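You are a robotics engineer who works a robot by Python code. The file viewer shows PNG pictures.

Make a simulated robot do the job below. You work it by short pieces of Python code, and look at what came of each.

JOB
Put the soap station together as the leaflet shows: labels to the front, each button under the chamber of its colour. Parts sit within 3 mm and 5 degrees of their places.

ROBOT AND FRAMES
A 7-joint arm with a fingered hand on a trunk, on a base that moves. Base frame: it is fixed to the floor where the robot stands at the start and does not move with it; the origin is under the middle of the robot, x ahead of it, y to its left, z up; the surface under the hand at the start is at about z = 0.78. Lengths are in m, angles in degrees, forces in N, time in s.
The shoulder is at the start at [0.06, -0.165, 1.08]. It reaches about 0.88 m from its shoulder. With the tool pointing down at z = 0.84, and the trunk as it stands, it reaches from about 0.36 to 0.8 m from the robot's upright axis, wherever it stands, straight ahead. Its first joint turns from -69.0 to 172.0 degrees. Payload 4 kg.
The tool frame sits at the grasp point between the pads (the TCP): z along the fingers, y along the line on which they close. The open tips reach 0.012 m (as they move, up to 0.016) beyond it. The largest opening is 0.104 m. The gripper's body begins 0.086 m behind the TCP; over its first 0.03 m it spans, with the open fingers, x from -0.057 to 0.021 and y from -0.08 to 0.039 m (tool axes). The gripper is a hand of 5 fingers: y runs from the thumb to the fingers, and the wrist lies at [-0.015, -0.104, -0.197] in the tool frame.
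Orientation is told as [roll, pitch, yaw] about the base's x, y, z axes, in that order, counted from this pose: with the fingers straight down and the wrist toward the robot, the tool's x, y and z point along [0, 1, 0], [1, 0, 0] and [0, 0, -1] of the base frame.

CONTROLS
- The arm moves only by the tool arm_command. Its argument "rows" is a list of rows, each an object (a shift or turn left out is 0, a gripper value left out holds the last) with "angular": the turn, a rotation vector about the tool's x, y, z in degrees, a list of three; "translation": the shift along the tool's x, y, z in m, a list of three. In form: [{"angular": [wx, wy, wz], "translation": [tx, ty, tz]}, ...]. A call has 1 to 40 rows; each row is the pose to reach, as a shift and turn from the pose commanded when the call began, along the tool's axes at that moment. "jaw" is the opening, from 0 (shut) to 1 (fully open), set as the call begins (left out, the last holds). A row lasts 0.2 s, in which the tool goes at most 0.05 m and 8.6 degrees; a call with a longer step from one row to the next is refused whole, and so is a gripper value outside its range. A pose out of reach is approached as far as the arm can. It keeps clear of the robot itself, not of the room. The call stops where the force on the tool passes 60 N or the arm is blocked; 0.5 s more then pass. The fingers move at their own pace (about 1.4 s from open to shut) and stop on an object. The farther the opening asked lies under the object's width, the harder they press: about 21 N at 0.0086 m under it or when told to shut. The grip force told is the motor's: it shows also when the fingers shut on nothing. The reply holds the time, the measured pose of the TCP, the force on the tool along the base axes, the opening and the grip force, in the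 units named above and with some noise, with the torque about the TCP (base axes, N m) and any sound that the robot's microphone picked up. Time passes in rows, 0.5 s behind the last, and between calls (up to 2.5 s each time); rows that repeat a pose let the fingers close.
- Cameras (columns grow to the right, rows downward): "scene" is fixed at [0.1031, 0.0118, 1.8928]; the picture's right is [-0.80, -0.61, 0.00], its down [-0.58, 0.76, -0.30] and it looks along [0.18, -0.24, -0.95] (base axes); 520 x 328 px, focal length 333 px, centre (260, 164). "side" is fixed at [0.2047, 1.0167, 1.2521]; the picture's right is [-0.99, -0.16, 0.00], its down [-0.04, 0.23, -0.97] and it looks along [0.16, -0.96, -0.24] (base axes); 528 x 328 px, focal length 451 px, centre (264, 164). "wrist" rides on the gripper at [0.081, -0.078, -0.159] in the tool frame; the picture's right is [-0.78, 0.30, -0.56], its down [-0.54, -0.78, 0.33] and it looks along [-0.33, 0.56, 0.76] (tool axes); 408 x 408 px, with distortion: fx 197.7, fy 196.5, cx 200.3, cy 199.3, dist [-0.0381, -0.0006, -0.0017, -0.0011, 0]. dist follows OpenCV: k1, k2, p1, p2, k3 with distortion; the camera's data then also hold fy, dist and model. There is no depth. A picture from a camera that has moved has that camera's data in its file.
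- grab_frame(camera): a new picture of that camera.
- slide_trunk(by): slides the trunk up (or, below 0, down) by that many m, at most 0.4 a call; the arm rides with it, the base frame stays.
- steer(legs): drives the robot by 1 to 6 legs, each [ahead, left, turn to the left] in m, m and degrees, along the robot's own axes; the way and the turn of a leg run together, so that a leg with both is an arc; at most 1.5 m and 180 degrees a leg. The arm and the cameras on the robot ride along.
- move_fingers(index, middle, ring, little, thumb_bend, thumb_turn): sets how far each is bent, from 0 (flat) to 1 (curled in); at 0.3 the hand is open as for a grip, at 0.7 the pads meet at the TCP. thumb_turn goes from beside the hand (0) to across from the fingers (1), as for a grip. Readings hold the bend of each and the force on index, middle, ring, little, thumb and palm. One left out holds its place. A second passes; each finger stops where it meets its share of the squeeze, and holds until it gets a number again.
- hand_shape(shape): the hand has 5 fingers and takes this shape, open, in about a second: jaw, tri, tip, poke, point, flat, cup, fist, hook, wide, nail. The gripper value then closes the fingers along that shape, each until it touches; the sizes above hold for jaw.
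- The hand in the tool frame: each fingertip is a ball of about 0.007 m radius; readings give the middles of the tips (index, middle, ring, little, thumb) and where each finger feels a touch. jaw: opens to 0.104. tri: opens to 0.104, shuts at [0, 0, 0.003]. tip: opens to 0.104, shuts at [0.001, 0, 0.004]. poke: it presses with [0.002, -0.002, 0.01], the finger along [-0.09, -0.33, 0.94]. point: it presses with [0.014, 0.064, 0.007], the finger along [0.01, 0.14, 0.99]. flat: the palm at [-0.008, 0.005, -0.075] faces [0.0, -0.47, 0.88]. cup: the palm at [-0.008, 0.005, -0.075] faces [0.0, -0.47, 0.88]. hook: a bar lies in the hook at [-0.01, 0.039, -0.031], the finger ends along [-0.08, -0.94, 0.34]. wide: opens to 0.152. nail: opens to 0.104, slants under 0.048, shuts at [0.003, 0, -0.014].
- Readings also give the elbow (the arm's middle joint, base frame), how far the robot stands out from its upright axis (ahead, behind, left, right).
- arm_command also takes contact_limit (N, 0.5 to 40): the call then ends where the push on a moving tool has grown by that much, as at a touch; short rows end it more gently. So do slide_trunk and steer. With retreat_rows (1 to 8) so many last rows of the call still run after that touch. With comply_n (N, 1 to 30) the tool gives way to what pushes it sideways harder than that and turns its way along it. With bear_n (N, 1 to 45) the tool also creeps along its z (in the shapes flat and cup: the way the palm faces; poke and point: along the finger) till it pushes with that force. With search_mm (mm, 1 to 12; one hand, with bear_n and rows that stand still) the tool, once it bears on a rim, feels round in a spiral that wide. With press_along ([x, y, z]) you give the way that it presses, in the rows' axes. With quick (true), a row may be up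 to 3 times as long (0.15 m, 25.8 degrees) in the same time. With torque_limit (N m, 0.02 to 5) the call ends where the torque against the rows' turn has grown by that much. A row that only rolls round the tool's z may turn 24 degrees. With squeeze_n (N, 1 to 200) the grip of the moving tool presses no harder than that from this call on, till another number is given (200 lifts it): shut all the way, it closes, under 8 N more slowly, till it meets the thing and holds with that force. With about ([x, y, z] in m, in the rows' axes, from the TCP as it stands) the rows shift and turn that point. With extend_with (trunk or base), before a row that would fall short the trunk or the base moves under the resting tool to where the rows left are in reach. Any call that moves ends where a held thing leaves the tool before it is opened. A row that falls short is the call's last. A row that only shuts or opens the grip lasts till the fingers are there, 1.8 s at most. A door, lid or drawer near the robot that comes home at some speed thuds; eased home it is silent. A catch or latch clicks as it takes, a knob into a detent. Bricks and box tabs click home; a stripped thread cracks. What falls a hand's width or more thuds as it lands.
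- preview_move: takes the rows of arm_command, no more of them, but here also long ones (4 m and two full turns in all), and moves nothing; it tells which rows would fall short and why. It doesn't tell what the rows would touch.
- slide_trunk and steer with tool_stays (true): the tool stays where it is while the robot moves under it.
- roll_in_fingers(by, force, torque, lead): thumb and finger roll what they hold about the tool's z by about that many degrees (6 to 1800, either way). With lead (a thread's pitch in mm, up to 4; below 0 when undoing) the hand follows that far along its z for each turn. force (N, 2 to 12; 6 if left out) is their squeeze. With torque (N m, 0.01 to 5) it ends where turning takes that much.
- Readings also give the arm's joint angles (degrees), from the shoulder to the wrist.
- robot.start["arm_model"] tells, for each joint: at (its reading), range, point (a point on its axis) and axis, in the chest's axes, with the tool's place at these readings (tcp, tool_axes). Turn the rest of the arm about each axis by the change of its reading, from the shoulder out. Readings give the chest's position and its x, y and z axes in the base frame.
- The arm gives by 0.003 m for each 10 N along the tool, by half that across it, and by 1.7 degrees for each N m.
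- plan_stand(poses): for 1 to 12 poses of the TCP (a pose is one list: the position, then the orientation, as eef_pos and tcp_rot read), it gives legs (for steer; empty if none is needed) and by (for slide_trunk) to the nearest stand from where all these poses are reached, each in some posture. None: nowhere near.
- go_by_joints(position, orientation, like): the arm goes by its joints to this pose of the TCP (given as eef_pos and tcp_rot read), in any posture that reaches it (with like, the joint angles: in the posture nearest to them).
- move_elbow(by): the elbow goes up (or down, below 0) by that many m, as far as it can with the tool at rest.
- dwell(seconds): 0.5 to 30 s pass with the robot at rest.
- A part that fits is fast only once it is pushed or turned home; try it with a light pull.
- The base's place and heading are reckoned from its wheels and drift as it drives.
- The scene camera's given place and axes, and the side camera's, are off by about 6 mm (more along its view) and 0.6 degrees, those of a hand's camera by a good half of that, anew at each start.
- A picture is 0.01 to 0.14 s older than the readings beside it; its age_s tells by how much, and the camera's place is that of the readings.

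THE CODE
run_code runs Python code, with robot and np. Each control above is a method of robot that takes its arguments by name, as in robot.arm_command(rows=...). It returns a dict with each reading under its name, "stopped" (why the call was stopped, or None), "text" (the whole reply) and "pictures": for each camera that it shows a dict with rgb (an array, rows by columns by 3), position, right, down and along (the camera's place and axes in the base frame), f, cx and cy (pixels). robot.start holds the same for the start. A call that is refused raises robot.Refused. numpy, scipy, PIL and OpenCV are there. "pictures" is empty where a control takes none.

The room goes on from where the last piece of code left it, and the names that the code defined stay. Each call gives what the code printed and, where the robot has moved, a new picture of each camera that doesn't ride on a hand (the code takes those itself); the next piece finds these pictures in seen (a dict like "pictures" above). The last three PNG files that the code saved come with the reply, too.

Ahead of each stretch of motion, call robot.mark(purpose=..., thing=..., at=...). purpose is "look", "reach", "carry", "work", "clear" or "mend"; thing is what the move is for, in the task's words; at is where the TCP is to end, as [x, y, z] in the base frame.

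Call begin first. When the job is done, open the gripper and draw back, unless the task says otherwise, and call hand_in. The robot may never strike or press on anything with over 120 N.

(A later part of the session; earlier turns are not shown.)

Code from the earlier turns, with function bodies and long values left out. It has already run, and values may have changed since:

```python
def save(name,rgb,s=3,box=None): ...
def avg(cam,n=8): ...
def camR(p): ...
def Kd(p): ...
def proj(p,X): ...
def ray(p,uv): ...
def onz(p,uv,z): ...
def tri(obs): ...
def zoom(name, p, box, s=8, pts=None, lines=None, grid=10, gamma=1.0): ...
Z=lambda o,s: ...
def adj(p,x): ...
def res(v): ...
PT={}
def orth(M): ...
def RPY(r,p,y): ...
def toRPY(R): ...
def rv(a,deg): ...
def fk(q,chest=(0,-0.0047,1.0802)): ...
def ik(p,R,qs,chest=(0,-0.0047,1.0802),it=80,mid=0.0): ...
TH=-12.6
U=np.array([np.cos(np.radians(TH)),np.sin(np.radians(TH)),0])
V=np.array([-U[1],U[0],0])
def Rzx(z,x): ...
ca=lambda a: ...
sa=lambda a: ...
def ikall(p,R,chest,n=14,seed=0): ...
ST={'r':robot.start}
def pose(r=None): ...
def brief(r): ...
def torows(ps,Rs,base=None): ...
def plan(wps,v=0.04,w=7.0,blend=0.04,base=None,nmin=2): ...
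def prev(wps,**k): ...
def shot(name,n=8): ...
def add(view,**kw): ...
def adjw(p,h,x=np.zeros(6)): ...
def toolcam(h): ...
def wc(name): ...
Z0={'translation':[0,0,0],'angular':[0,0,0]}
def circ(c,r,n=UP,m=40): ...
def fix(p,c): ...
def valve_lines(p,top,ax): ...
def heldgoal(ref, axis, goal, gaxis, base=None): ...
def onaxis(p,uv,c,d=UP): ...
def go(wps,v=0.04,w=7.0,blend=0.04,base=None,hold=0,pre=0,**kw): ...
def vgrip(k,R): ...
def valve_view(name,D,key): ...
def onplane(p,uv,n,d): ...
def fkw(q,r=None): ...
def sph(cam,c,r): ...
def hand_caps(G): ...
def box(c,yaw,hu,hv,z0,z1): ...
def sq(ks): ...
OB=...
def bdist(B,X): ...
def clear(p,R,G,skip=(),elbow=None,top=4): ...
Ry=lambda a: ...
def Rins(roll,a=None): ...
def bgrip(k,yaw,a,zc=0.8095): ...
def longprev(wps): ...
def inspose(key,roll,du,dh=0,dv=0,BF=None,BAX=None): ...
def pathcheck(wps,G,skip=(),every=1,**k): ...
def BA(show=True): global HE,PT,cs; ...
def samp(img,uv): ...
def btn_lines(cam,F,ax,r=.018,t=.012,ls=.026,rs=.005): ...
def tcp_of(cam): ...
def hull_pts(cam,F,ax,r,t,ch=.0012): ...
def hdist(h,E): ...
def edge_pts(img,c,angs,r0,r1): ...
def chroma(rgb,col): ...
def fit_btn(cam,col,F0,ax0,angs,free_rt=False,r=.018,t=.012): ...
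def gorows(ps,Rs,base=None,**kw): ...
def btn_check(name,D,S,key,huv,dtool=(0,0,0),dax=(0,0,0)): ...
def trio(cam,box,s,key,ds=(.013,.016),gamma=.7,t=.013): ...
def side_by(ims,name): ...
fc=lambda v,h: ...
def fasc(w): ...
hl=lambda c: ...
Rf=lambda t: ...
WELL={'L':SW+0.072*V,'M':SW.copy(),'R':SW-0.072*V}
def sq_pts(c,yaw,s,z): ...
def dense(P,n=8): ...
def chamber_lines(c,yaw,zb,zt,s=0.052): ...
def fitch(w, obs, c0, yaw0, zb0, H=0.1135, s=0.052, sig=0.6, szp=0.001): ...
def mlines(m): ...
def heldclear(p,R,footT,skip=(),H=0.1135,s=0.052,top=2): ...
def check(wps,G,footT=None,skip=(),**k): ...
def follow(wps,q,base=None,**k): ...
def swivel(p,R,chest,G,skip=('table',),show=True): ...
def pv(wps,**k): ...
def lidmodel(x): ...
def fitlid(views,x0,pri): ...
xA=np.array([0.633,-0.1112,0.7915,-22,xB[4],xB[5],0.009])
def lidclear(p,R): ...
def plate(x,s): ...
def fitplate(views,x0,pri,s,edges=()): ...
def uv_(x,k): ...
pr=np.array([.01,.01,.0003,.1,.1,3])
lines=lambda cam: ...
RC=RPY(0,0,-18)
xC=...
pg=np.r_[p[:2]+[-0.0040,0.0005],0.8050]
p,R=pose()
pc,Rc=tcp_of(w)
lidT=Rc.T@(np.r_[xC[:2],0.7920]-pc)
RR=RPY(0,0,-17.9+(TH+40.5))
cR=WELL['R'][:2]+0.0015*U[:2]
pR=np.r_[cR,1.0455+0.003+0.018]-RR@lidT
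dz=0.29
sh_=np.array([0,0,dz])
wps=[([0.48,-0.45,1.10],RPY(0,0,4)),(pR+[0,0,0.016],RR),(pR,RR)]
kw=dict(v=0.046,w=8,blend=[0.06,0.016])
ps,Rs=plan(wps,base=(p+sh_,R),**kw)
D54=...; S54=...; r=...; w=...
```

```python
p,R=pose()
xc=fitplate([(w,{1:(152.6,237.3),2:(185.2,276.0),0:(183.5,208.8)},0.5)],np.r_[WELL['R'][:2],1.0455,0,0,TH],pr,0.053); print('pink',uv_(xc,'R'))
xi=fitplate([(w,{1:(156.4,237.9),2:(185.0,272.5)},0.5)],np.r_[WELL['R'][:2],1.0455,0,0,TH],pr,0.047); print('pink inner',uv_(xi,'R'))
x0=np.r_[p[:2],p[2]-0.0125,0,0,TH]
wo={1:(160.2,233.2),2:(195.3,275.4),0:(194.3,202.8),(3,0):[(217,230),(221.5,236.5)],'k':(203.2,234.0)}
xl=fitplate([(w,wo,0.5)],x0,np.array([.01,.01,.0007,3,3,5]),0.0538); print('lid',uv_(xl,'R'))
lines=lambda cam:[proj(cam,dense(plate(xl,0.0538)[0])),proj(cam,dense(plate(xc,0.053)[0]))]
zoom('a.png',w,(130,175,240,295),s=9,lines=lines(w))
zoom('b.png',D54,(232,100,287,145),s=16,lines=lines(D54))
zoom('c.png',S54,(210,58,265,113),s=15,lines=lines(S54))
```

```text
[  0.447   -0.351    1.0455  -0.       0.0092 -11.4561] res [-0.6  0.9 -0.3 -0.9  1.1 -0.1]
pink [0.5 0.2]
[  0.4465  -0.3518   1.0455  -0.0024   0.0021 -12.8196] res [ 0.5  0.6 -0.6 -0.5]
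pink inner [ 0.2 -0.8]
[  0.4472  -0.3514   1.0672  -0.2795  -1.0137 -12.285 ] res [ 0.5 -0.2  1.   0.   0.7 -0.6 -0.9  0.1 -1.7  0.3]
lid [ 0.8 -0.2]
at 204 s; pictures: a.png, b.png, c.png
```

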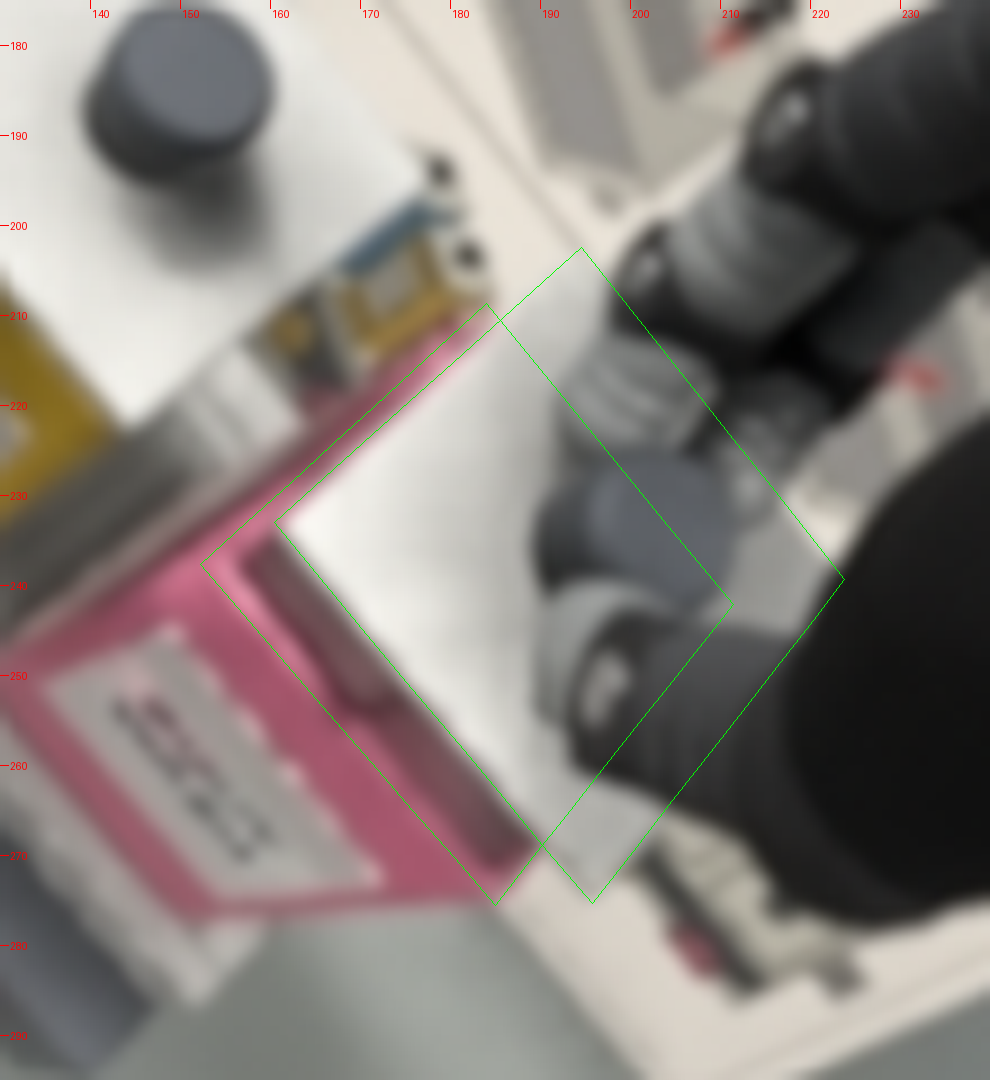

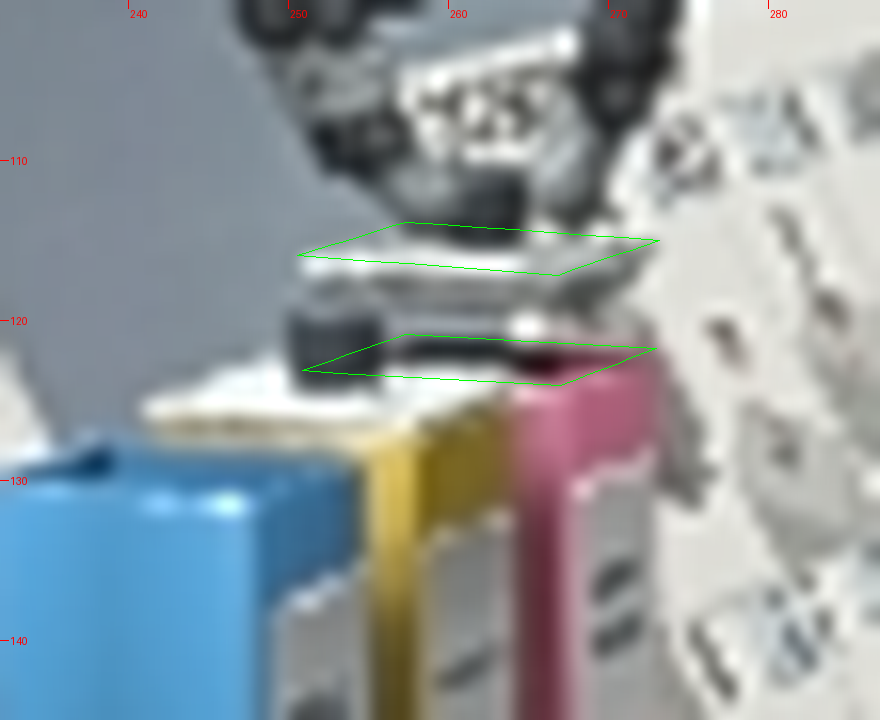

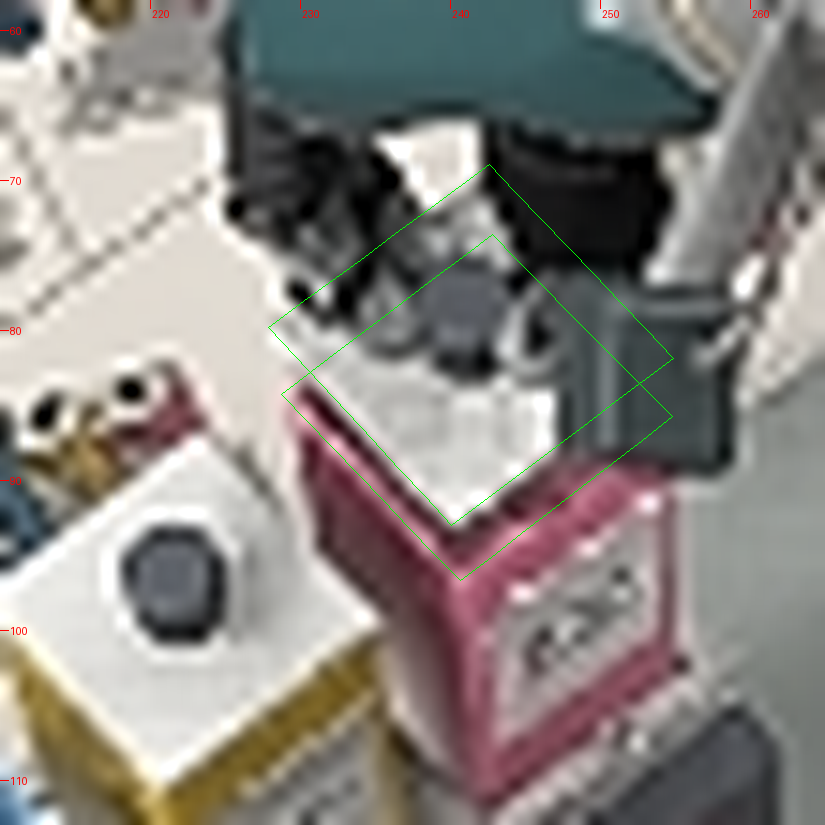

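```python
p,R=pose()
pg=p-0.0003*U+0.0001*V
r=go([(pg+[0,0,-0.025],R)],v=0.003,w=1.0,contact_limit=6)
shot('55'); w=wc('55'); D55=fix(avg('side',6),'D'); S55=fix(avg('scene',6),'S')
zoom('a.png',w,(130,175,240,295),s=9)
zoom('b.png',D55,(232,100,287,145),s=16)
zoom('c.png',S55,(210,58,265,113),s=15)
```

```text
t 206.4 pos [0.4489, -0.3493, 1.0645] rot [0.0, 0.0, 9.8] F [-0.5, 0.9, -0.4] gap 0.0132 grip 11.4 stop stopped in row 9: the force on the tool changed by as much as was asked; the commanded pose now lies on the row's line, as far along as the tool got
   q [-2.6, 106.5, -19.2, 121.1, 71.0, -29.4, 34.4] elbow [0.081, -0.4901, 1.4085] ff [5.1, 6.6, 0.0, 0.0, 9.3, 0.0]
   * touch: [[0.0049, 0.0071, 0.0033], [-0.0065, 0.0085, 0.0025], -, -, [-0.0017, -0.0087, 0.0018]]
   * joints allow a turn about the tool's z of: [80.0, 0.0]
at 206 s; pictures: scene, side, a.png, b.png, c.png
```

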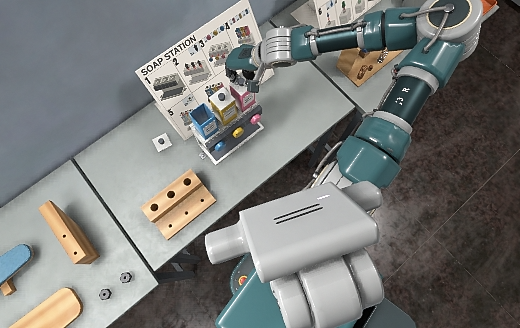

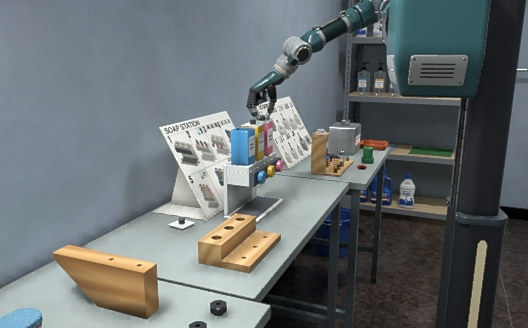

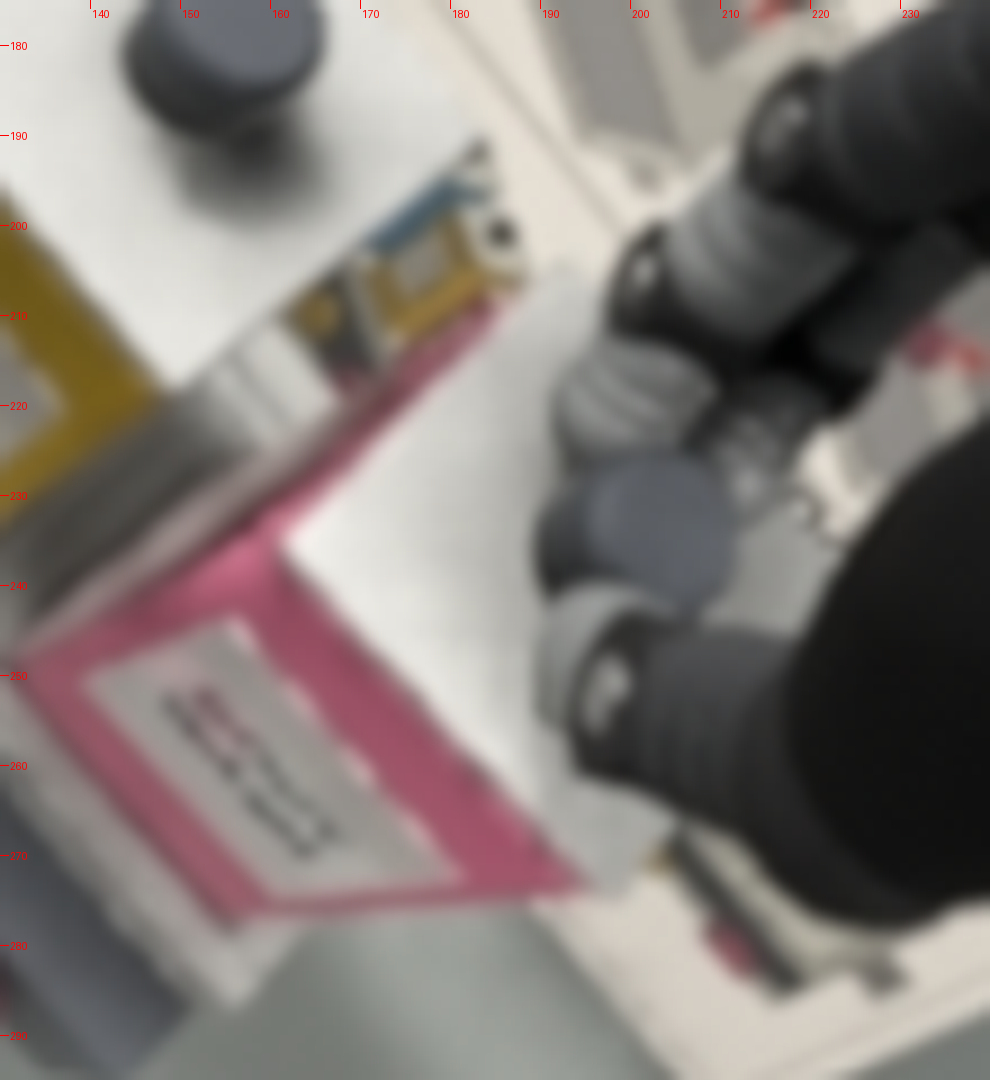

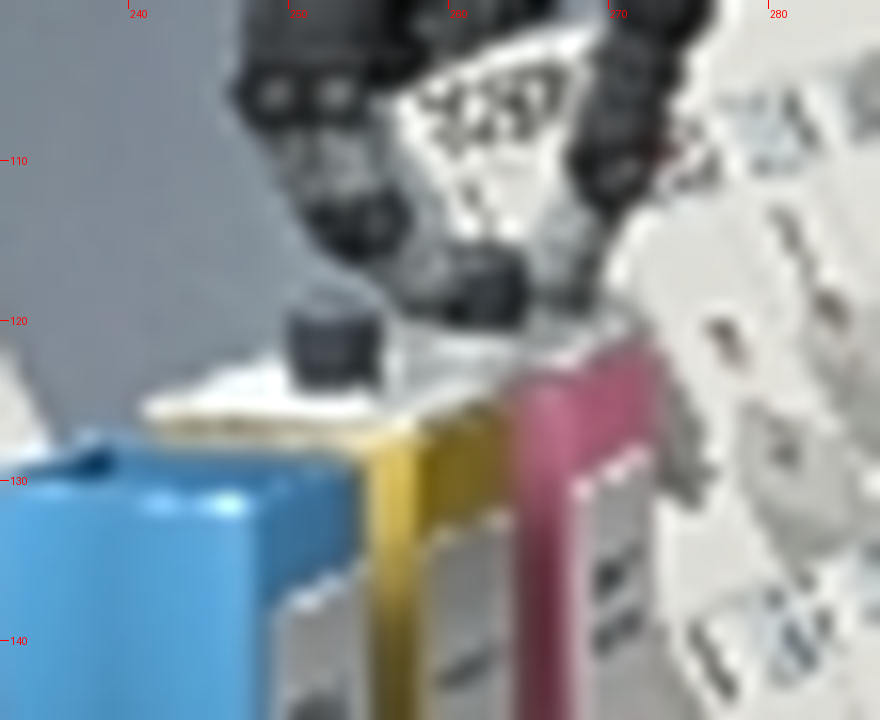

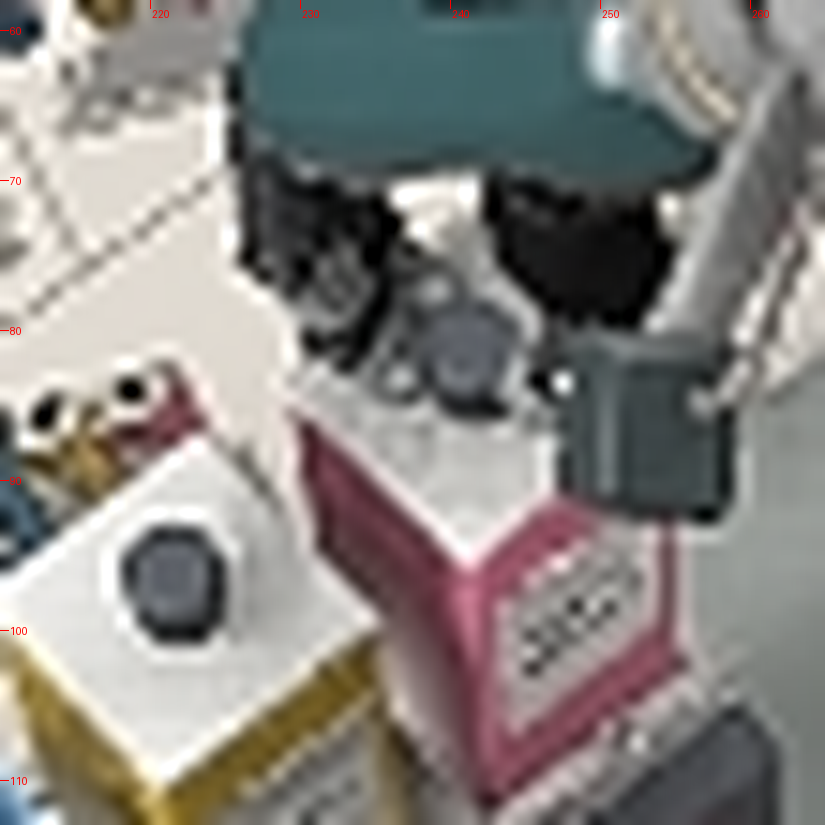

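```python
p,R=pose()
x0=np.r_[p[:2],p[2]-0.0125,0,0,TH]
wo={1:(160.6,235.3),2:(198.0,275.6),0:(193.0,203.8),'k':(203.3,234.5)}
xl=fitplate([(w,wo,0.5)],x0,np.array([.01,.01,.0007,3,3,5]),0.0538); print('lid',uv_(xl,'R'))
xf=fitplate([(w,{1:(130.7,249.7),2:(155.5,279.0)},0.5)],np.r_[WELL['R'][:2],0.9475,0,0,TH],pr,0.053); print('pink foot',uv_(xf,'R'))
xc2=np.r_[xf[:2],1.0455,0,0,xf[5]]
lines=lambda cam:[proj(cam,dense(plate(xl,0.0538)[0])),proj(cam,dense(plate(xc2,0.053)[0])),proj(cam,dense(plate(xf,0.053)[0]))]
side_by([zoom(None,w,(125,195,215,290),s=7.5,gamma=1.3),zoom(None,w,(125,195,215,290),s=7.5,lines=lines(w))],'a.png')
D55b=fix(avg('side',20),'D')
side_by([zoom(None,D55b,(245,110,280,140),s=19),zoom(None,D55b,(245,110,280,140),s=19,lines=lines(D55b))],'b.png')
print(ST['r']['text'])
```

```text
[  0.4475  -0.3525   1.0517  -0.8055   1.5558 -10.277 ] res [ 0.5 -0.2  0.3  1.2  0.2 -0.9 -1.  -0.3]
lid [ 1.3 -1.2]
[  0.4466  -0.353    0.9475   0.0003  -0.0002 -12.7958] res [-0.1 -0.1  0.1  0.1]
pink foot [ 0.6 -1.9]
time_s: 206.4
eef_pos: [0.4489, -0.3493, 1.0645]
tcp_rot: [0.0, 0.0, 9.8]
ft_force: [-0.5, 0.9, -0.4]
ft_torque: [0.01, 0.04, 0.01]
finger_gap: 0.0132
grip_force: 11.4
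shape: tri
bend: [0.66, 0.66, 1.0, 1.0, 0.65, 1.0]
finger forces: [5.1, 6.6, 0.0, 0.0, 9.3, 0.0]
fingertips: [[0.0076, 0.0123, 0.0039], [-0.0084, 0.0132, 0.003], [-0.0249, -0.0038, -0.0654], [-0.0366, -0.0059, -0.071], [-0.0004, -0.0144, 0.0035]]
touch: [[0.0049, 0.0071, 0.0033], [-0.0065, 0.0085, 0.0025], -, -, [-0.0017, -0.0087, 0.0018]]
joint angles: [-2.6, 106.5, -19.2, 121.1, 71.0, -29.4, 34.4]
elbow: [0.081, -0.4901, 1.4085]
joints allow a turn about the tool's z of: [80.0, 0.0]
trunk travel left (down, up): [-0.813, 0.097]
robot x, y, heading: [-0.0001, 0.0011, 0.2]
stands out: [0.503, 0.24, 0.24, 0.572]
chest position: [0.0022, -0.0059, 1.3172]
chest axes: [[1.0, 0.0, -0.0014], [0.0, 1.0, 0.004], [0.0014, -0.004, 1.0]]
stopped in row 9: the force on the tool changed by as much as was asked; the commanded pose now lies on the row's line, as far along as the tool got
at 206 s; pictures: a.png, b.png
```

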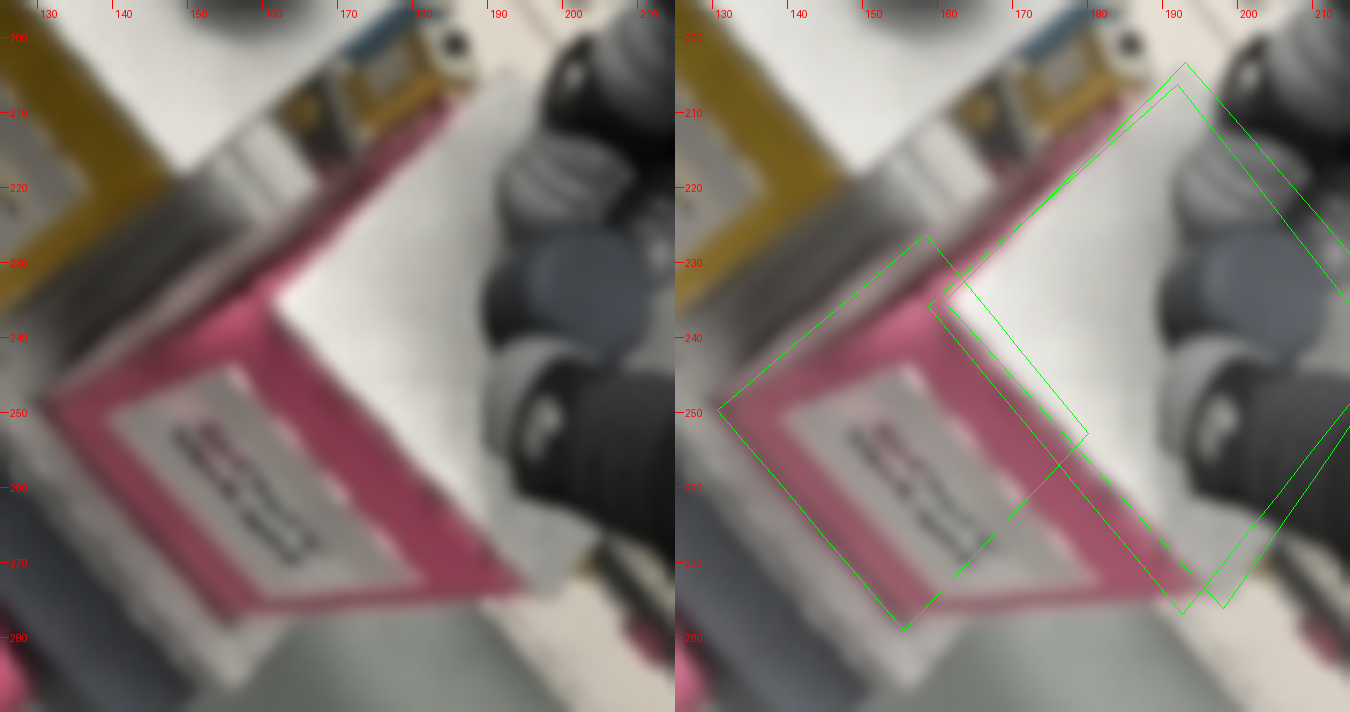

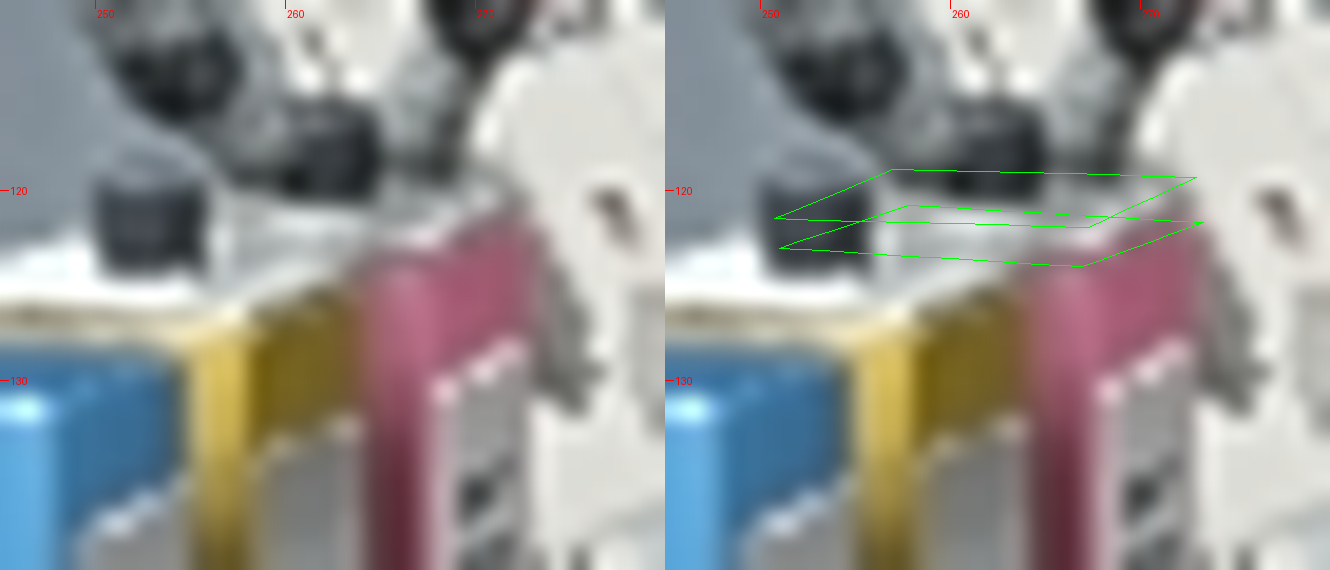

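```python
robot.mark(purpose='work',thing='lid',at=[float(p[0]),float(p[1]),1.061])
rows=[{'translation':[0,0,0.002*(i+1)]} for i in range(4)]
r=brief(robot.arm_command(rows=rows,contact_limit=14))
shot('56'); w=wc('56'); D56=fix(avg('side',12),'D'); S56=fix(avg('scene',6),'S')
side_by([zoom(None,wc('55'),(125,195,215,290),s=7.5),zoom(None,w,(125,195,215,290),s=7.5)],'a.png')
side_by([zoom(None,D55b,(245,110,280,140),s=19),zoom(None,D56,(245,110,280,140),s=19)],'b.png')
```

```text
t 207.5 pos [0.4475, -0.3497, 1.0616] rot [-0.2, -0.3, 9.9] F [-2.2, -0.9, 8.9] gap 0.0136 grip 12.1 stop None
   q [-2.9, 105.6, -19.1, 120.9, 69.7, -29.5, 34.8] elbow [0.0846, -0.4967, 1.4032] ff [5.1, 7.1, 0.0, 0.0, 11.3, 0.0]
   * touch: [[0.0046, 0.0079, 0.0026], [-0.0061, 0.0093, 0.0034], -, -, [-0.002, -0.0087, 0.0019]]
   * joints allow a turn about the tool's z of: [80.0, 0.0]
   * heard: snap
at 208 s; pictures: scene, side, a.png, b.png
```

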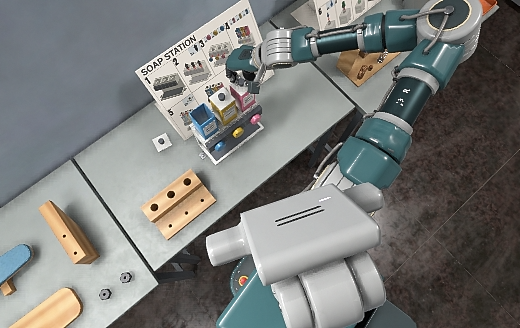

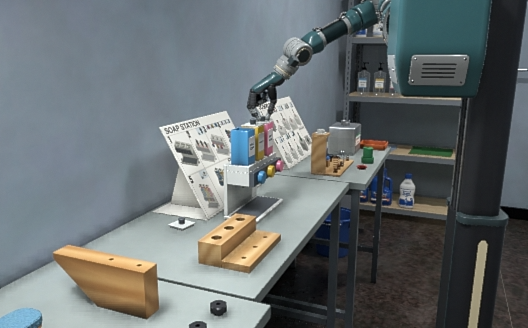

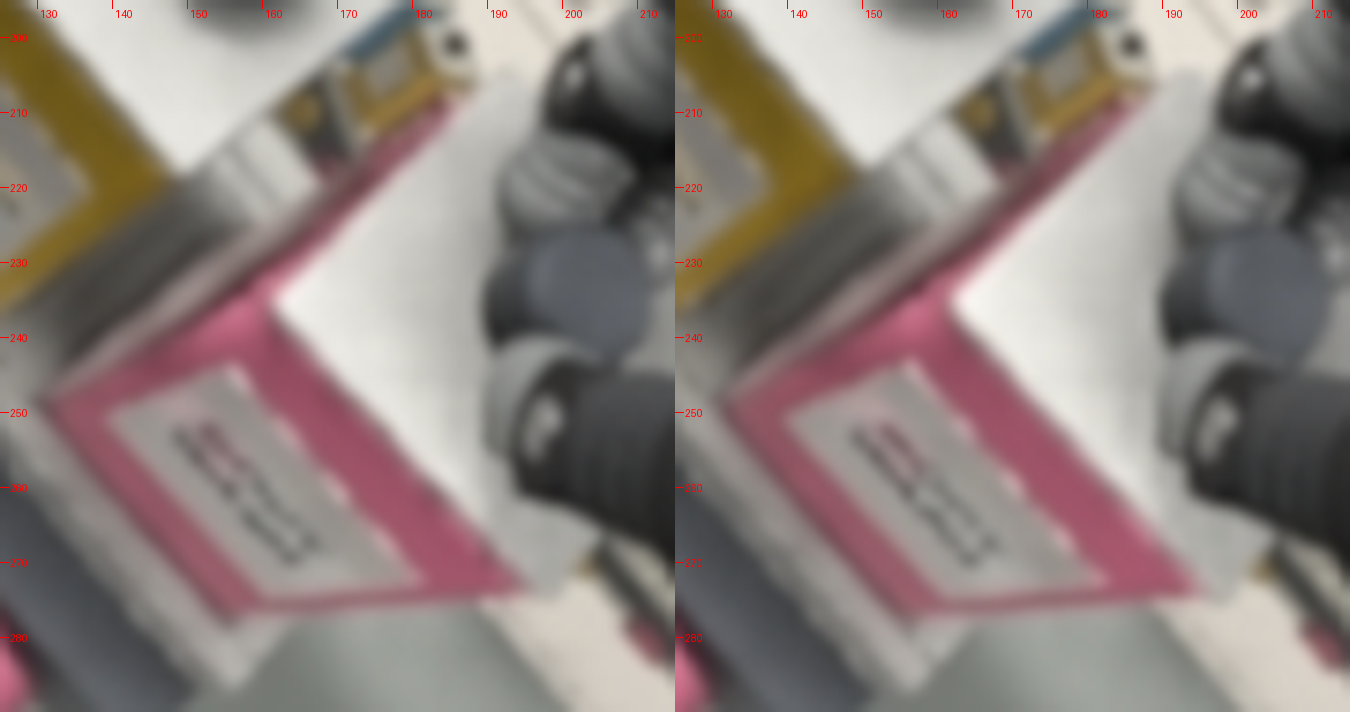

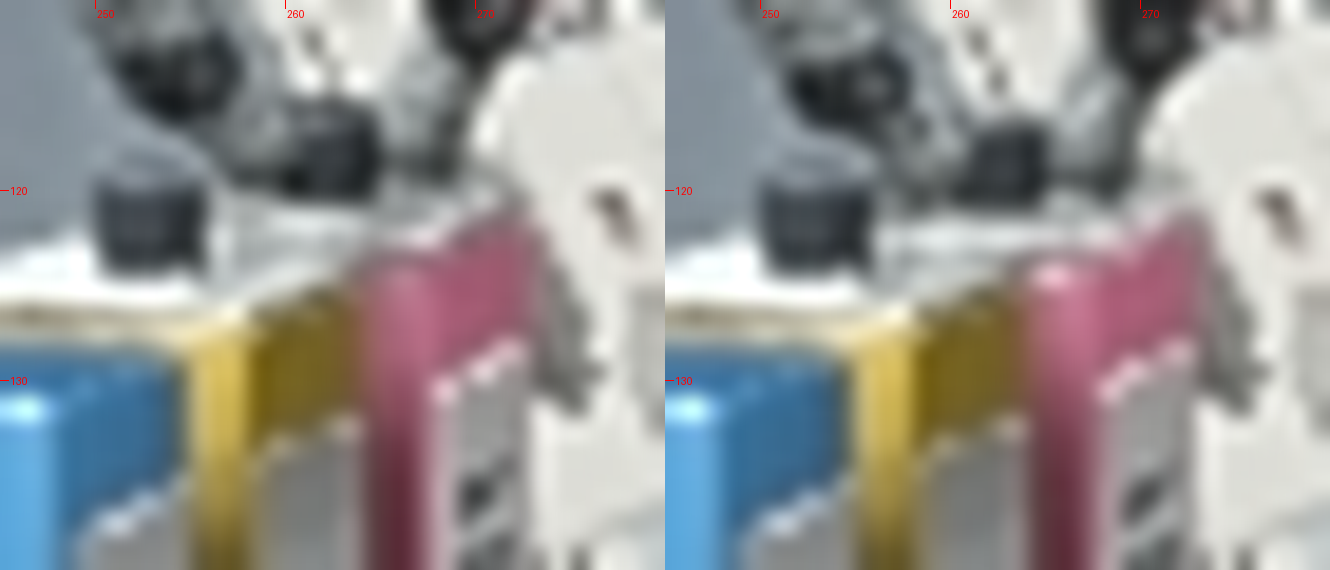

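```python
OB['lidR']=box(WELL['R'],TH,0.027,0.027,1.04,1.049); OB['knobR']=box(WELL['R'],TH,0.01,0.01,1.04,1.063)
p,R=pose(); ch=ST['r']['chest position']; kA=np.array([0.633,-0.1112,0.8045])
up=(np.r_[p[:2],1.097],R)
for yaw in (-45,-60,-75):
    Rk=RPY(0,0,yaw)
    print('A top',yaw); pv([up,([0.52,-0.15,1.097],RPY(0,0,yaw/2)),([0.62,-0.08,0.98],Rk),(kA,Rk)])
    print('A front',yaw); pv([up,([0.35,-0.32,1.07],RPY(0,0,20)),([0.33,-0.22,0.92],RPY(0,0,10)),([0.42,-0.06,0.92],RPY(0,0,-20)),([0.62,-0.09,0.88],Rk),(kA,Rk)])
    print('A front high',yaw); pv([up,([0.36,-0.32,1.07],RPY(0,0,20)),([0.36,-0.2,0.99],RPY(0,0,15)),([0.46,-0.08,0.97],RPY(0,0,-15)),([0.62,-0.09,0.90],Rk),(kA,Rk)])
for yaw in (-45,-60,-75):
    for tilt in (0,6):
        Rk=rv(U,-tilt)@RPY(0,0,yaw); seen_=set(); print('--',yaw,tilt)
        for m_,q,el in ikall(kA,Rk,ch,n=30):
            key=tuple(np.round(q/25))
            if key in seen_ or m_<4: continue
            seen_.add(key); print(round(m_),np.round(q),np.round(el,2),clear(kA,Rk,0.036,skip=('table','lfoot'),elbow=el,top=40)[:1],[c for c in clear(kA,Rk,0.036,skip=('table','lfoot'),elbow=el,top=400) if c[1] in('fore','elbow','wrist')][:1])
```

```text
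A top -45
15 every row is in reach
A front -45
18 every row is in reach
A front high -45
17 every row is in reach
A top -60
15 every row is in reach
A front -60
19 every row is in reach
A front high -60
19 every row is in reach
A top -75
17 every row is in reach
A front -75
21 every row is in reach
A front high -75
21 every row is in reach
-- -45 0
40 [ 56.  17. -87.  59.  26. -73. 105.] [ 0.33 -0.25  1.13] [(0.2, 'palmL', 'leaf')] [(3.7, 'fore', 'blue')]
34 [ 39.  11. -51.  59.  -1. -77.  87.] [ 0.28 -0.22  1.07] [(0.2, 'palmL', 'leaf')] [(22.8, 'fore', 'blue')]
30 [  70.   14. -116.   59. -134.   64.  -62.] [ 0.37 -0.23  1.19] [(0.2, 'palmL', 'leaf')] [(24.9, 'fore', 'blue')]
28 [  68.   15. -113.   59. -136.   65.  -63.] [ 0.37 -0.24  1.19] [(0.2, 'palmL', 'leaf')] [(21.6, 'fore', 'blue')]
28 [ 33.   5. -34.  59. -14. -76.  77.] [ 0.26 -0.18  1.04] [(0.2, 'palmL', 'leaf')] [(41.3, 'fore', 'blue')]
21 [  64.   17. -103.   59. -143.   69.  -68.] [ 0.35 -0.24  1.17] [(0.2, 'palmL', 'leaf')] [(12.2, 'fore', 'blue')]
16 [  28.   -7.  -11.   59.  146.   70. -116.] [ 0.24 -0.12  1.03] [(0.2, 'palmL', 'leaf')] [(67.8, 'fore', 'blue')]
15 [ 28.  -8.  -9.  59. -35. -70.  64.] [ 0.24 -0.12  1.03] [(0.2, 'palmL', 'leaf')] [(69.5, 'fore', 'blue')]
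14 [ 28.  -9.  -7.  59. -37. -69.  62.] [ 0.23 -0.11  1.03] [(0.2, 'palmL', 'leaf')] [(72.3, 'fore', 'blue')]
13 [ 28. -10.  -6.  59. -38. -68.  62.] [ 0.23 -0.11  1.03] [(0.2, 'palmL', 'leaf')] [(73.1, 'fore', 'blue')]
8 [  28.  -15.    4.   59.  134.   65. -123.] [ 0.23 -0.08  1.04] [(0.2, 'palmL', 'leaf')] [(82.3, 'fore', 'blue')]
-- -45 6
36 [ 56.  13. -88.  55.  24. -77. 103.] [ 0.34 -0.22  1.13] [(8.1, 'lit3', 'leaf')] [(15.0, 'fore', 'blue')]
31 [ 40.   8. -52.  55.  -5. -80.  86.] [ 0.29 -0.2   1.07] [(8.1, 'lit3', 'leaf')] [(36.8, 'fore', 'blue')]
29 [  68.   11. -115.   55. -135.   69.  -66.] [ 0.37 -0.21  1.19] [(8.1, 'lit3', 'leaf')] [(34.1, 'fore', 'blue')]
25 [ 35.   2. -35.  55. -19. -78.  77.] [ 0.27 -0.17  1.05] [(8.1, 'lit3', 'leaf')] [(54.8, 'fore', 'blue')]
23 [  65.   12. -107.   55. -141.   72.  -69.] [ 0.36 -0.22  1.17] [(8.1, 'lit3', 'leaf')] [(25.7, 'fore', 'blue')]
15 [  30.   -8.  -13.   55.  141.   72. -114.] [ 0.25 -0.11  1.04] [(8.1, 'lit3', 'leaf')] [(80.7, 'fore', 'blue')]
14 [ 30.  -9. -11.  55. -41. -71.  65.] [ 0.24 -0.11  1.04] [(8.1, 'lit3', 'leaf')] [(83.3, 'fore', 'blue')]
7 [  30.  -16.    3.   55.  128.   66. -120.] [ 0.24 -0.07  1.04] [(8.1, 'lit3', 'leaf')] [(96.7, 'fore', 'blue')]
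-- -60 0
35 [ 58.  12. -90.  51.  32. -79. 115.] [ 0.35 -0.21  1.14] [(5.6, 'lit3', 'leaf')] [(20.1, 'fore', 'blue')]
28 [  64.   11. -105.   51. -136.   74.  -59.] [ 0.36 -0.21  1.17] [(5.6, 'lit3', 'leaf')] [(30.0, 'fore', 'blue')]
27 [  70.    8. -120.   51. -123.   69.  -55.] [ 0.38 -0.2   1.2 ] [(5.6, 'lit3', 'leaf')] [(45.1, 'fore', 'blue')]
26 [ 39.   3. -42.  51. -10. -83.  94.] [ 0.29 -0.17  1.06] [(5.6, 'lit3', 'leaf')] [(44.2, 'fore', 'blue')]
21 [ 36.  -2. -28.  51. -23. -81.  88.] [ 0.27 -0.14  1.05] [(5.6, 'lit3', 'leaf')] [(60.6, 'fore', 'blue')]
21 [ 36.  -2. -28.  51. -23. -81.  87.] [ 0.27 -0.14  1.05] [(5.6, 'lit3', 'leaf')] [(60.7, 'fore', 'blue')]
12 [ 33. -11.  -7.  51. -42. -75.  79.] [ 0.26 -0.1   1.05] [(5.6, 'lit3', 'leaf')] [(83.8, 'fore', 'blue')]
12 [  33.  -11.   -6.   51.  138.   75. -101.] [ 0.26 -0.1   1.05] [(5.6, 'lit3', 'leaf')] [(83.9, 'fore', 'blue')]
10 [ 33. -13.  -3.  51. -45. -74.  77.] [ 0.26 -0.09  1.05] [(5.6, 'lit3', 'leaf')] [(88.1, 'fore', 'blue')]
5 [  33.  -18.    8.   51.  125.   70. -106.] [ 0.25 -0.06  1.06] [(5.6, 'lit3', 'leaf')] [(97.9, 'fore', 'blue')]
-- -60 6
30 [ 58.   7. -91.  45.  30. -82. 113.] [ 0.35 -0.19  1.14] [(11.5, 'lit3', 'leaf')] [(35.0, 'fore', 'blue')]
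29 [  64.    6. -108.   45. -135.   77.  -61.] [ 0.36 -0.18  1.17] [(11.5, 'lit3', 'leaf')] [(45.0, 'fore', 'blue')]
27 [  68.    4. -119.   45. -125.   74.  -58.] [ 0.37 -0.17  1.18] [(11.5, 'lit3', 'leaf')] [(55.5, 'fore', 'blue')]
23 [ 41.  -0. -42.  45. -15. -84.  94.] [ 0.3  -0.15  1.07] [(11.5, 'lit3', 'leaf')] [(60.1, 'fore', 'blue')]
19 [ 38.  -4. -30.  45. -26. -82.  89.] [ 0.28 -0.13  1.06] [(11.5, 'lit3', 'leaf')] [(72.5, 'fore', 'blue')]
17 [ 37.  -6. -25.  45. -32. -81.  87.] [ 0.28 -0.12  1.06] [(11.5, 'lit3', 'leaf')] [(78.4, 'fore', 'blue')]
11 [ 36. -12.  -9.  45. 133.  77. -98.] [ 0.27 -0.09  1.06] [(11.5, 'lit3', 'leaf')] [(95.2, 'fore', 'blue')]
10 [ 35. -13.  -6.  45. -49. -76.  81.] [ 0.27 -0.08  1.06] [(11.5, 'lit3', 'leaf')] [(98.0, 'fore', 'blue')]
4 [  35.  -19.    8.   45.  118.   71. -103.] [ 0.26 -0.06  1.07] [(11.5, 'lit3', 'leaf')] [(109.9, 'fore', 'blue')]
-- -75 0
27 [  64.    4. -105.   39. -128.   79.  -54.] [ 0.36 -0.17  1.16] [(11.3, 'mid3', 'leaf')] [(49.0, 'fore', 'blue')]
26 [  68.    3. -116.   39.   62.  -75.  129.] [ 0.37 -0.16  1.18] [(11.3, 'mid3', 'leaf')] [(58.1, 'fore', 'blue')]
26 [  68.    3. -118.   39. -116.   75.  -51.] [ 0.37 -0.16  1.18] [(11.3, 'mid3', 'leaf')] [(59.3, 'fore', 'blue')]
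19 [ 43.  -4. -31.  39. -18. -86. 103.] [ 0.3  -0.13  1.08] [(11.3, 'mid3', 'leaf')] [(64.2, 'fore', 'blue')]
12 [ 40. -11. -12.  39. -37. -83.  97.] [ 0.29 -0.1   1.08] [(11.3, 'mid3', 'leaf')] [(82.5, 'fore', 'blue')]
8 [ 40. -15.  -0.  39. 131.  80. -86.] [ 0.29 -0.08  1.08] [(11.3, 'mid3', 'leaf')] [(92.9, 'fore', 'blue')]
8 [ 40. -15.  -0.  39. -49. -80.  94.] [ 0.29 -0.08  1.08] [(11.3, 'mid3', 'leaf')] [(93.1, 'fore', 'blue')]
4 [ 40. -19.  12.  39. 120.  76. -89.] [ 0.29 -0.06  1.08] [(11.3, 'mid3', 'leaf')] [(103.4, 'fore', 'blue')]
-- -75 6
21 [  63.   -2. -107.   28. -129.   81.  -57.] [ 0.36 -0.13  1.16] [(16.2, 'mid3', 'leaf')] [(70.8, 'fore', 'blue')]
20 [  66.   -3. -119.   28. -117.   78.  -55.] [ 0.36 -0.13  1.17] [(16.2, 'mid3', 'leaf')] [(76.7, 'fore', 'blue')]
15 [ 47.  -8. -32.  28. -23. -85. 105.] [ 0.32 -0.11  1.1 ] [(16.2, 'mid3', 'leaf')] [(82.0, 'fore', 'blue')]
11 [ 45. -12. -17.  28. -38. -83. 102.] [ 0.31 -0.09  1.1 ] [(16.2, 'mid3', 'leaf')] [(91.4, 'fore', 'blue')]
10 [ 45. -13. -11.  28. -43. -82. 101.] [ 0.31 -0.09  1.1 ] [(16.2, 'mid3', 'leaf')] [(95.3, 'fore', 'blue')]
8 [ 44. -15.  -3.  28. 128.  81. -81.] [ 0.3  -0.08  1.1 ] [(16.2, 'mid3', 'leaf')] [(101.2, 'fore', 'blue')]
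at 208 s; pictures: scene, side
```

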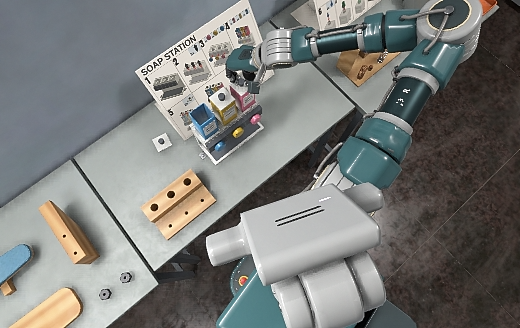

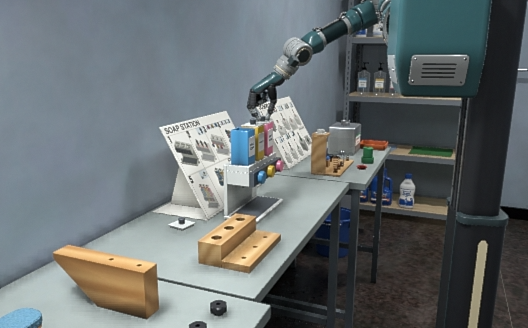

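```python
RA=RPY(0,0,-75)
hov=kA+0.015*V+[0,0,0.06]
wps=[(np.r_[p[:2],1.099],R),([0.50,-0.16,1.102],RPY(0,0,-35)),(kA+0.04*V-0.01*U+[0,0,0.22],RPY(0,0,-72)),(hov,RA)]
kw=dict(v=0.046,w=8,blend=[0.012,0.06,0.06])
base=(np.array([0.4489,-0.3493,1.0645-0.008]),R)
ps,Rs=plan(wps,**kw)
for a,b in zip(ps,Rs):
    sols=ikall(a,b,ch,n=10)
    worst=min([min(c[0] for c in clear(a,b,0.036,skip=('table','lfoot'),elbow=el,top=400) if c[1] in('fore','elbow')) for m_,q,el in sols] or [None])
    print(np.round(a,3),round(toRPY(b)[2]),clear(a,b,0.036,top=1),worst)
pv(wps,**kw)
for yl in (-65.6,24.4):
    pv(wps+[(kA,RA),(kA+0.03*V+[0,0,0.1],RA),([0.56,-0.1,1.09],RPY(0,0,(-75+yl)/2)),([0.479,-0.2105,1.095],RPY(0,0,yl)),([0.479,-0.2105,1.06],RPY(0,0,yl))],v=0.05,w=8.6)
```

```text
[ 0.448 -0.35   1.079] 10 [(10.7, 'th1', 'knobR')] 167.6
[ 0.451 -0.339  1.099] 7 [(27.5, 'th1', 'knobR')] 161.5
[ 0.46  -0.306  1.1  ] 0 [(29.7, 'idx1', 'knobM')] 137.6
[ 0.469 -0.273  1.1  ] -8 [(27.9, 'th1', 'knobM')] 147.7
[ 0.478 -0.24   1.101] -16 [(39.0, 'mid1', 'knobM')] 150.7
[ 0.487 -0.208  1.101] -24 [(44.5, 'th1', 'blue')] 151.5
[ 0.5   -0.179  1.098] -32 [(42.7, 'mid1', 'blue')] 149.5
[ 0.518 -0.153  1.09 ] -39 [(42.2, 'mid1', 'blue')] 146.3
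[ 0.543 -0.131  1.077] -47 [(56.2, 'mid1', 'blue')] 140.0
[ 0.571 -0.112  1.06 ] -55 [(74.9, 'lit3', 'blue')] 133.4
[ 0.598 -0.094  1.044] -63 [(86.9, 'lit3', 'blue')] 127.7
[ 0.618 -0.082  1.022] -70 [(88.9, 'idx2', 'leaf')] 123.1
[ 0.632 -0.078  0.984] -73 [(73.4, 'mid2', 'leaf')] 108.0
[ 0.634 -0.084  0.94 ] -74 [(53.3, 'mid2', 'leaf')] 97.0
[ 0.635 -0.09   0.902] -74 [(36.7, 'mid3', 'leaf')] 87.8
[ 0.636 -0.094  0.877] -75 [(26.9, 'mid3', 'leaf')] 83.3
[ 0.636 -0.097  0.865] -75 [(23.1, 'mid3', 'leaf')] 81.5
17 every row is in reach
26 every row is in reach
31 every row is in reach
at 208 s; pictures: scene, side
```

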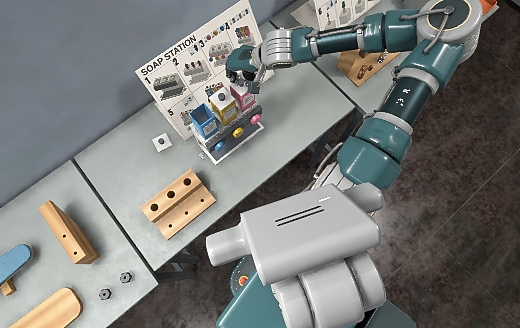

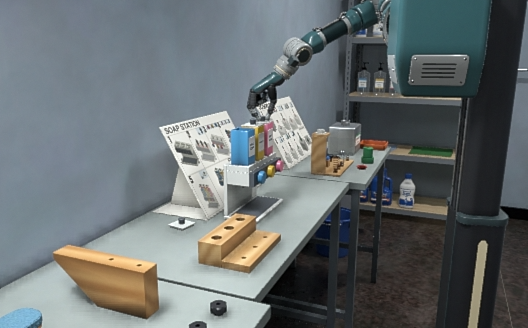

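```python
robot.mark(purpose='clear',thing='lid',at=[float(p[0]),float(p[1]),1.097])
base=(p-np.array([0,0,0.0028]),R)
ps1=np.array([p,p,p+[0,0,0.017],p+[0,0,0.034]]); 
r=brief(robot.arm_command(rows=torows(ps1,[R]*4,base),jaw=0.32)); ST['cmd']=(ps1[-1],R)
if not r['stopped']:
    ps,Rs=plan(wps[1:],0.046,8,[0.06,0.06],base=ST['cmd'])
    t=robot.preview_move(rows=torows(ps,Rs,ST['cmd']))['text']; print(t[:200])
    if t.startswith('every row'):
        robot.mark(purpose='reach',thing='lid',at=[float(v) for v in kA])
        r=gorows(ps,Rs,ST['cmd'])
        shot('57'); w=wc('57'); D57=fix(avg('side',8),'D'); S57=fix(avg('scene',6),'S')
        zoom('a.png',w,(120,170,230,280),s=9)
        LE=dense(np.array([PT['lfBL'],PT['lfTL']]),30)
        zoom('b.png',w,(0,0,408,408),s=2.4,grid=50,lines=[proj(w,l) for l in lidmodel(xA)[2]+[LE]])
        zoom('c.png',D57,(150,80,300,240),s=6)
        print(proj(w,lidmodel(xA)[0]))
```

```text
t 208.8 pos [0.4482, -0.3497, 1.0943] rot [-0.1, -0.1, 9.8] F [0.7, 0.8, 0.1] gap 0.0329 grip 0.0 stop None
   q [0.3, 111.1, -19.5, 121.7, 78.7, -28.8, 30.9] elbow [0.0787, -0.483, 1.4345] ff [0.0, 0.0, 0.0, 0.0, 0.0, 0.0]
   * joints allow a turn about the tool's z of: [160.0, 0.0]
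every row is in reach
fingertips at the last pose, as now bent (base frame): [[0.65, -0.117, 0.858], [0.632, -0.121, 0.858], [0.61, -0.098, 0.923], [0.599, -0.099, 0.929], [0.629, -0.073, 0.86]]
t 215.0 pos [0.6368, -0.0979, 0.8615] rot [-0.2, 0.3, -75.3] F [0.1, 0.2, 0.1] gap 0.0339 grip 0.1 stop None
   q [68.3, 8.2, -100.0, 50.1, 49.9, -88.0, 127.9] elbow [0.3735, -0.1914, 1.1938] ff [0.0, 0.0, 0.1, 0.0, 0.0, 0.0]
   * joints allow a turn about the tool's z of: [20.0, -100.0]
[[150.4391 228.3275]
 [169.5785 267.8994]
 [200.7006 247.732 ]
 [183.5874 213.19  ]
 [150.4391 228.3275]]
at 215 s; pictures: scene, side, a.png, b.png, c.png
```

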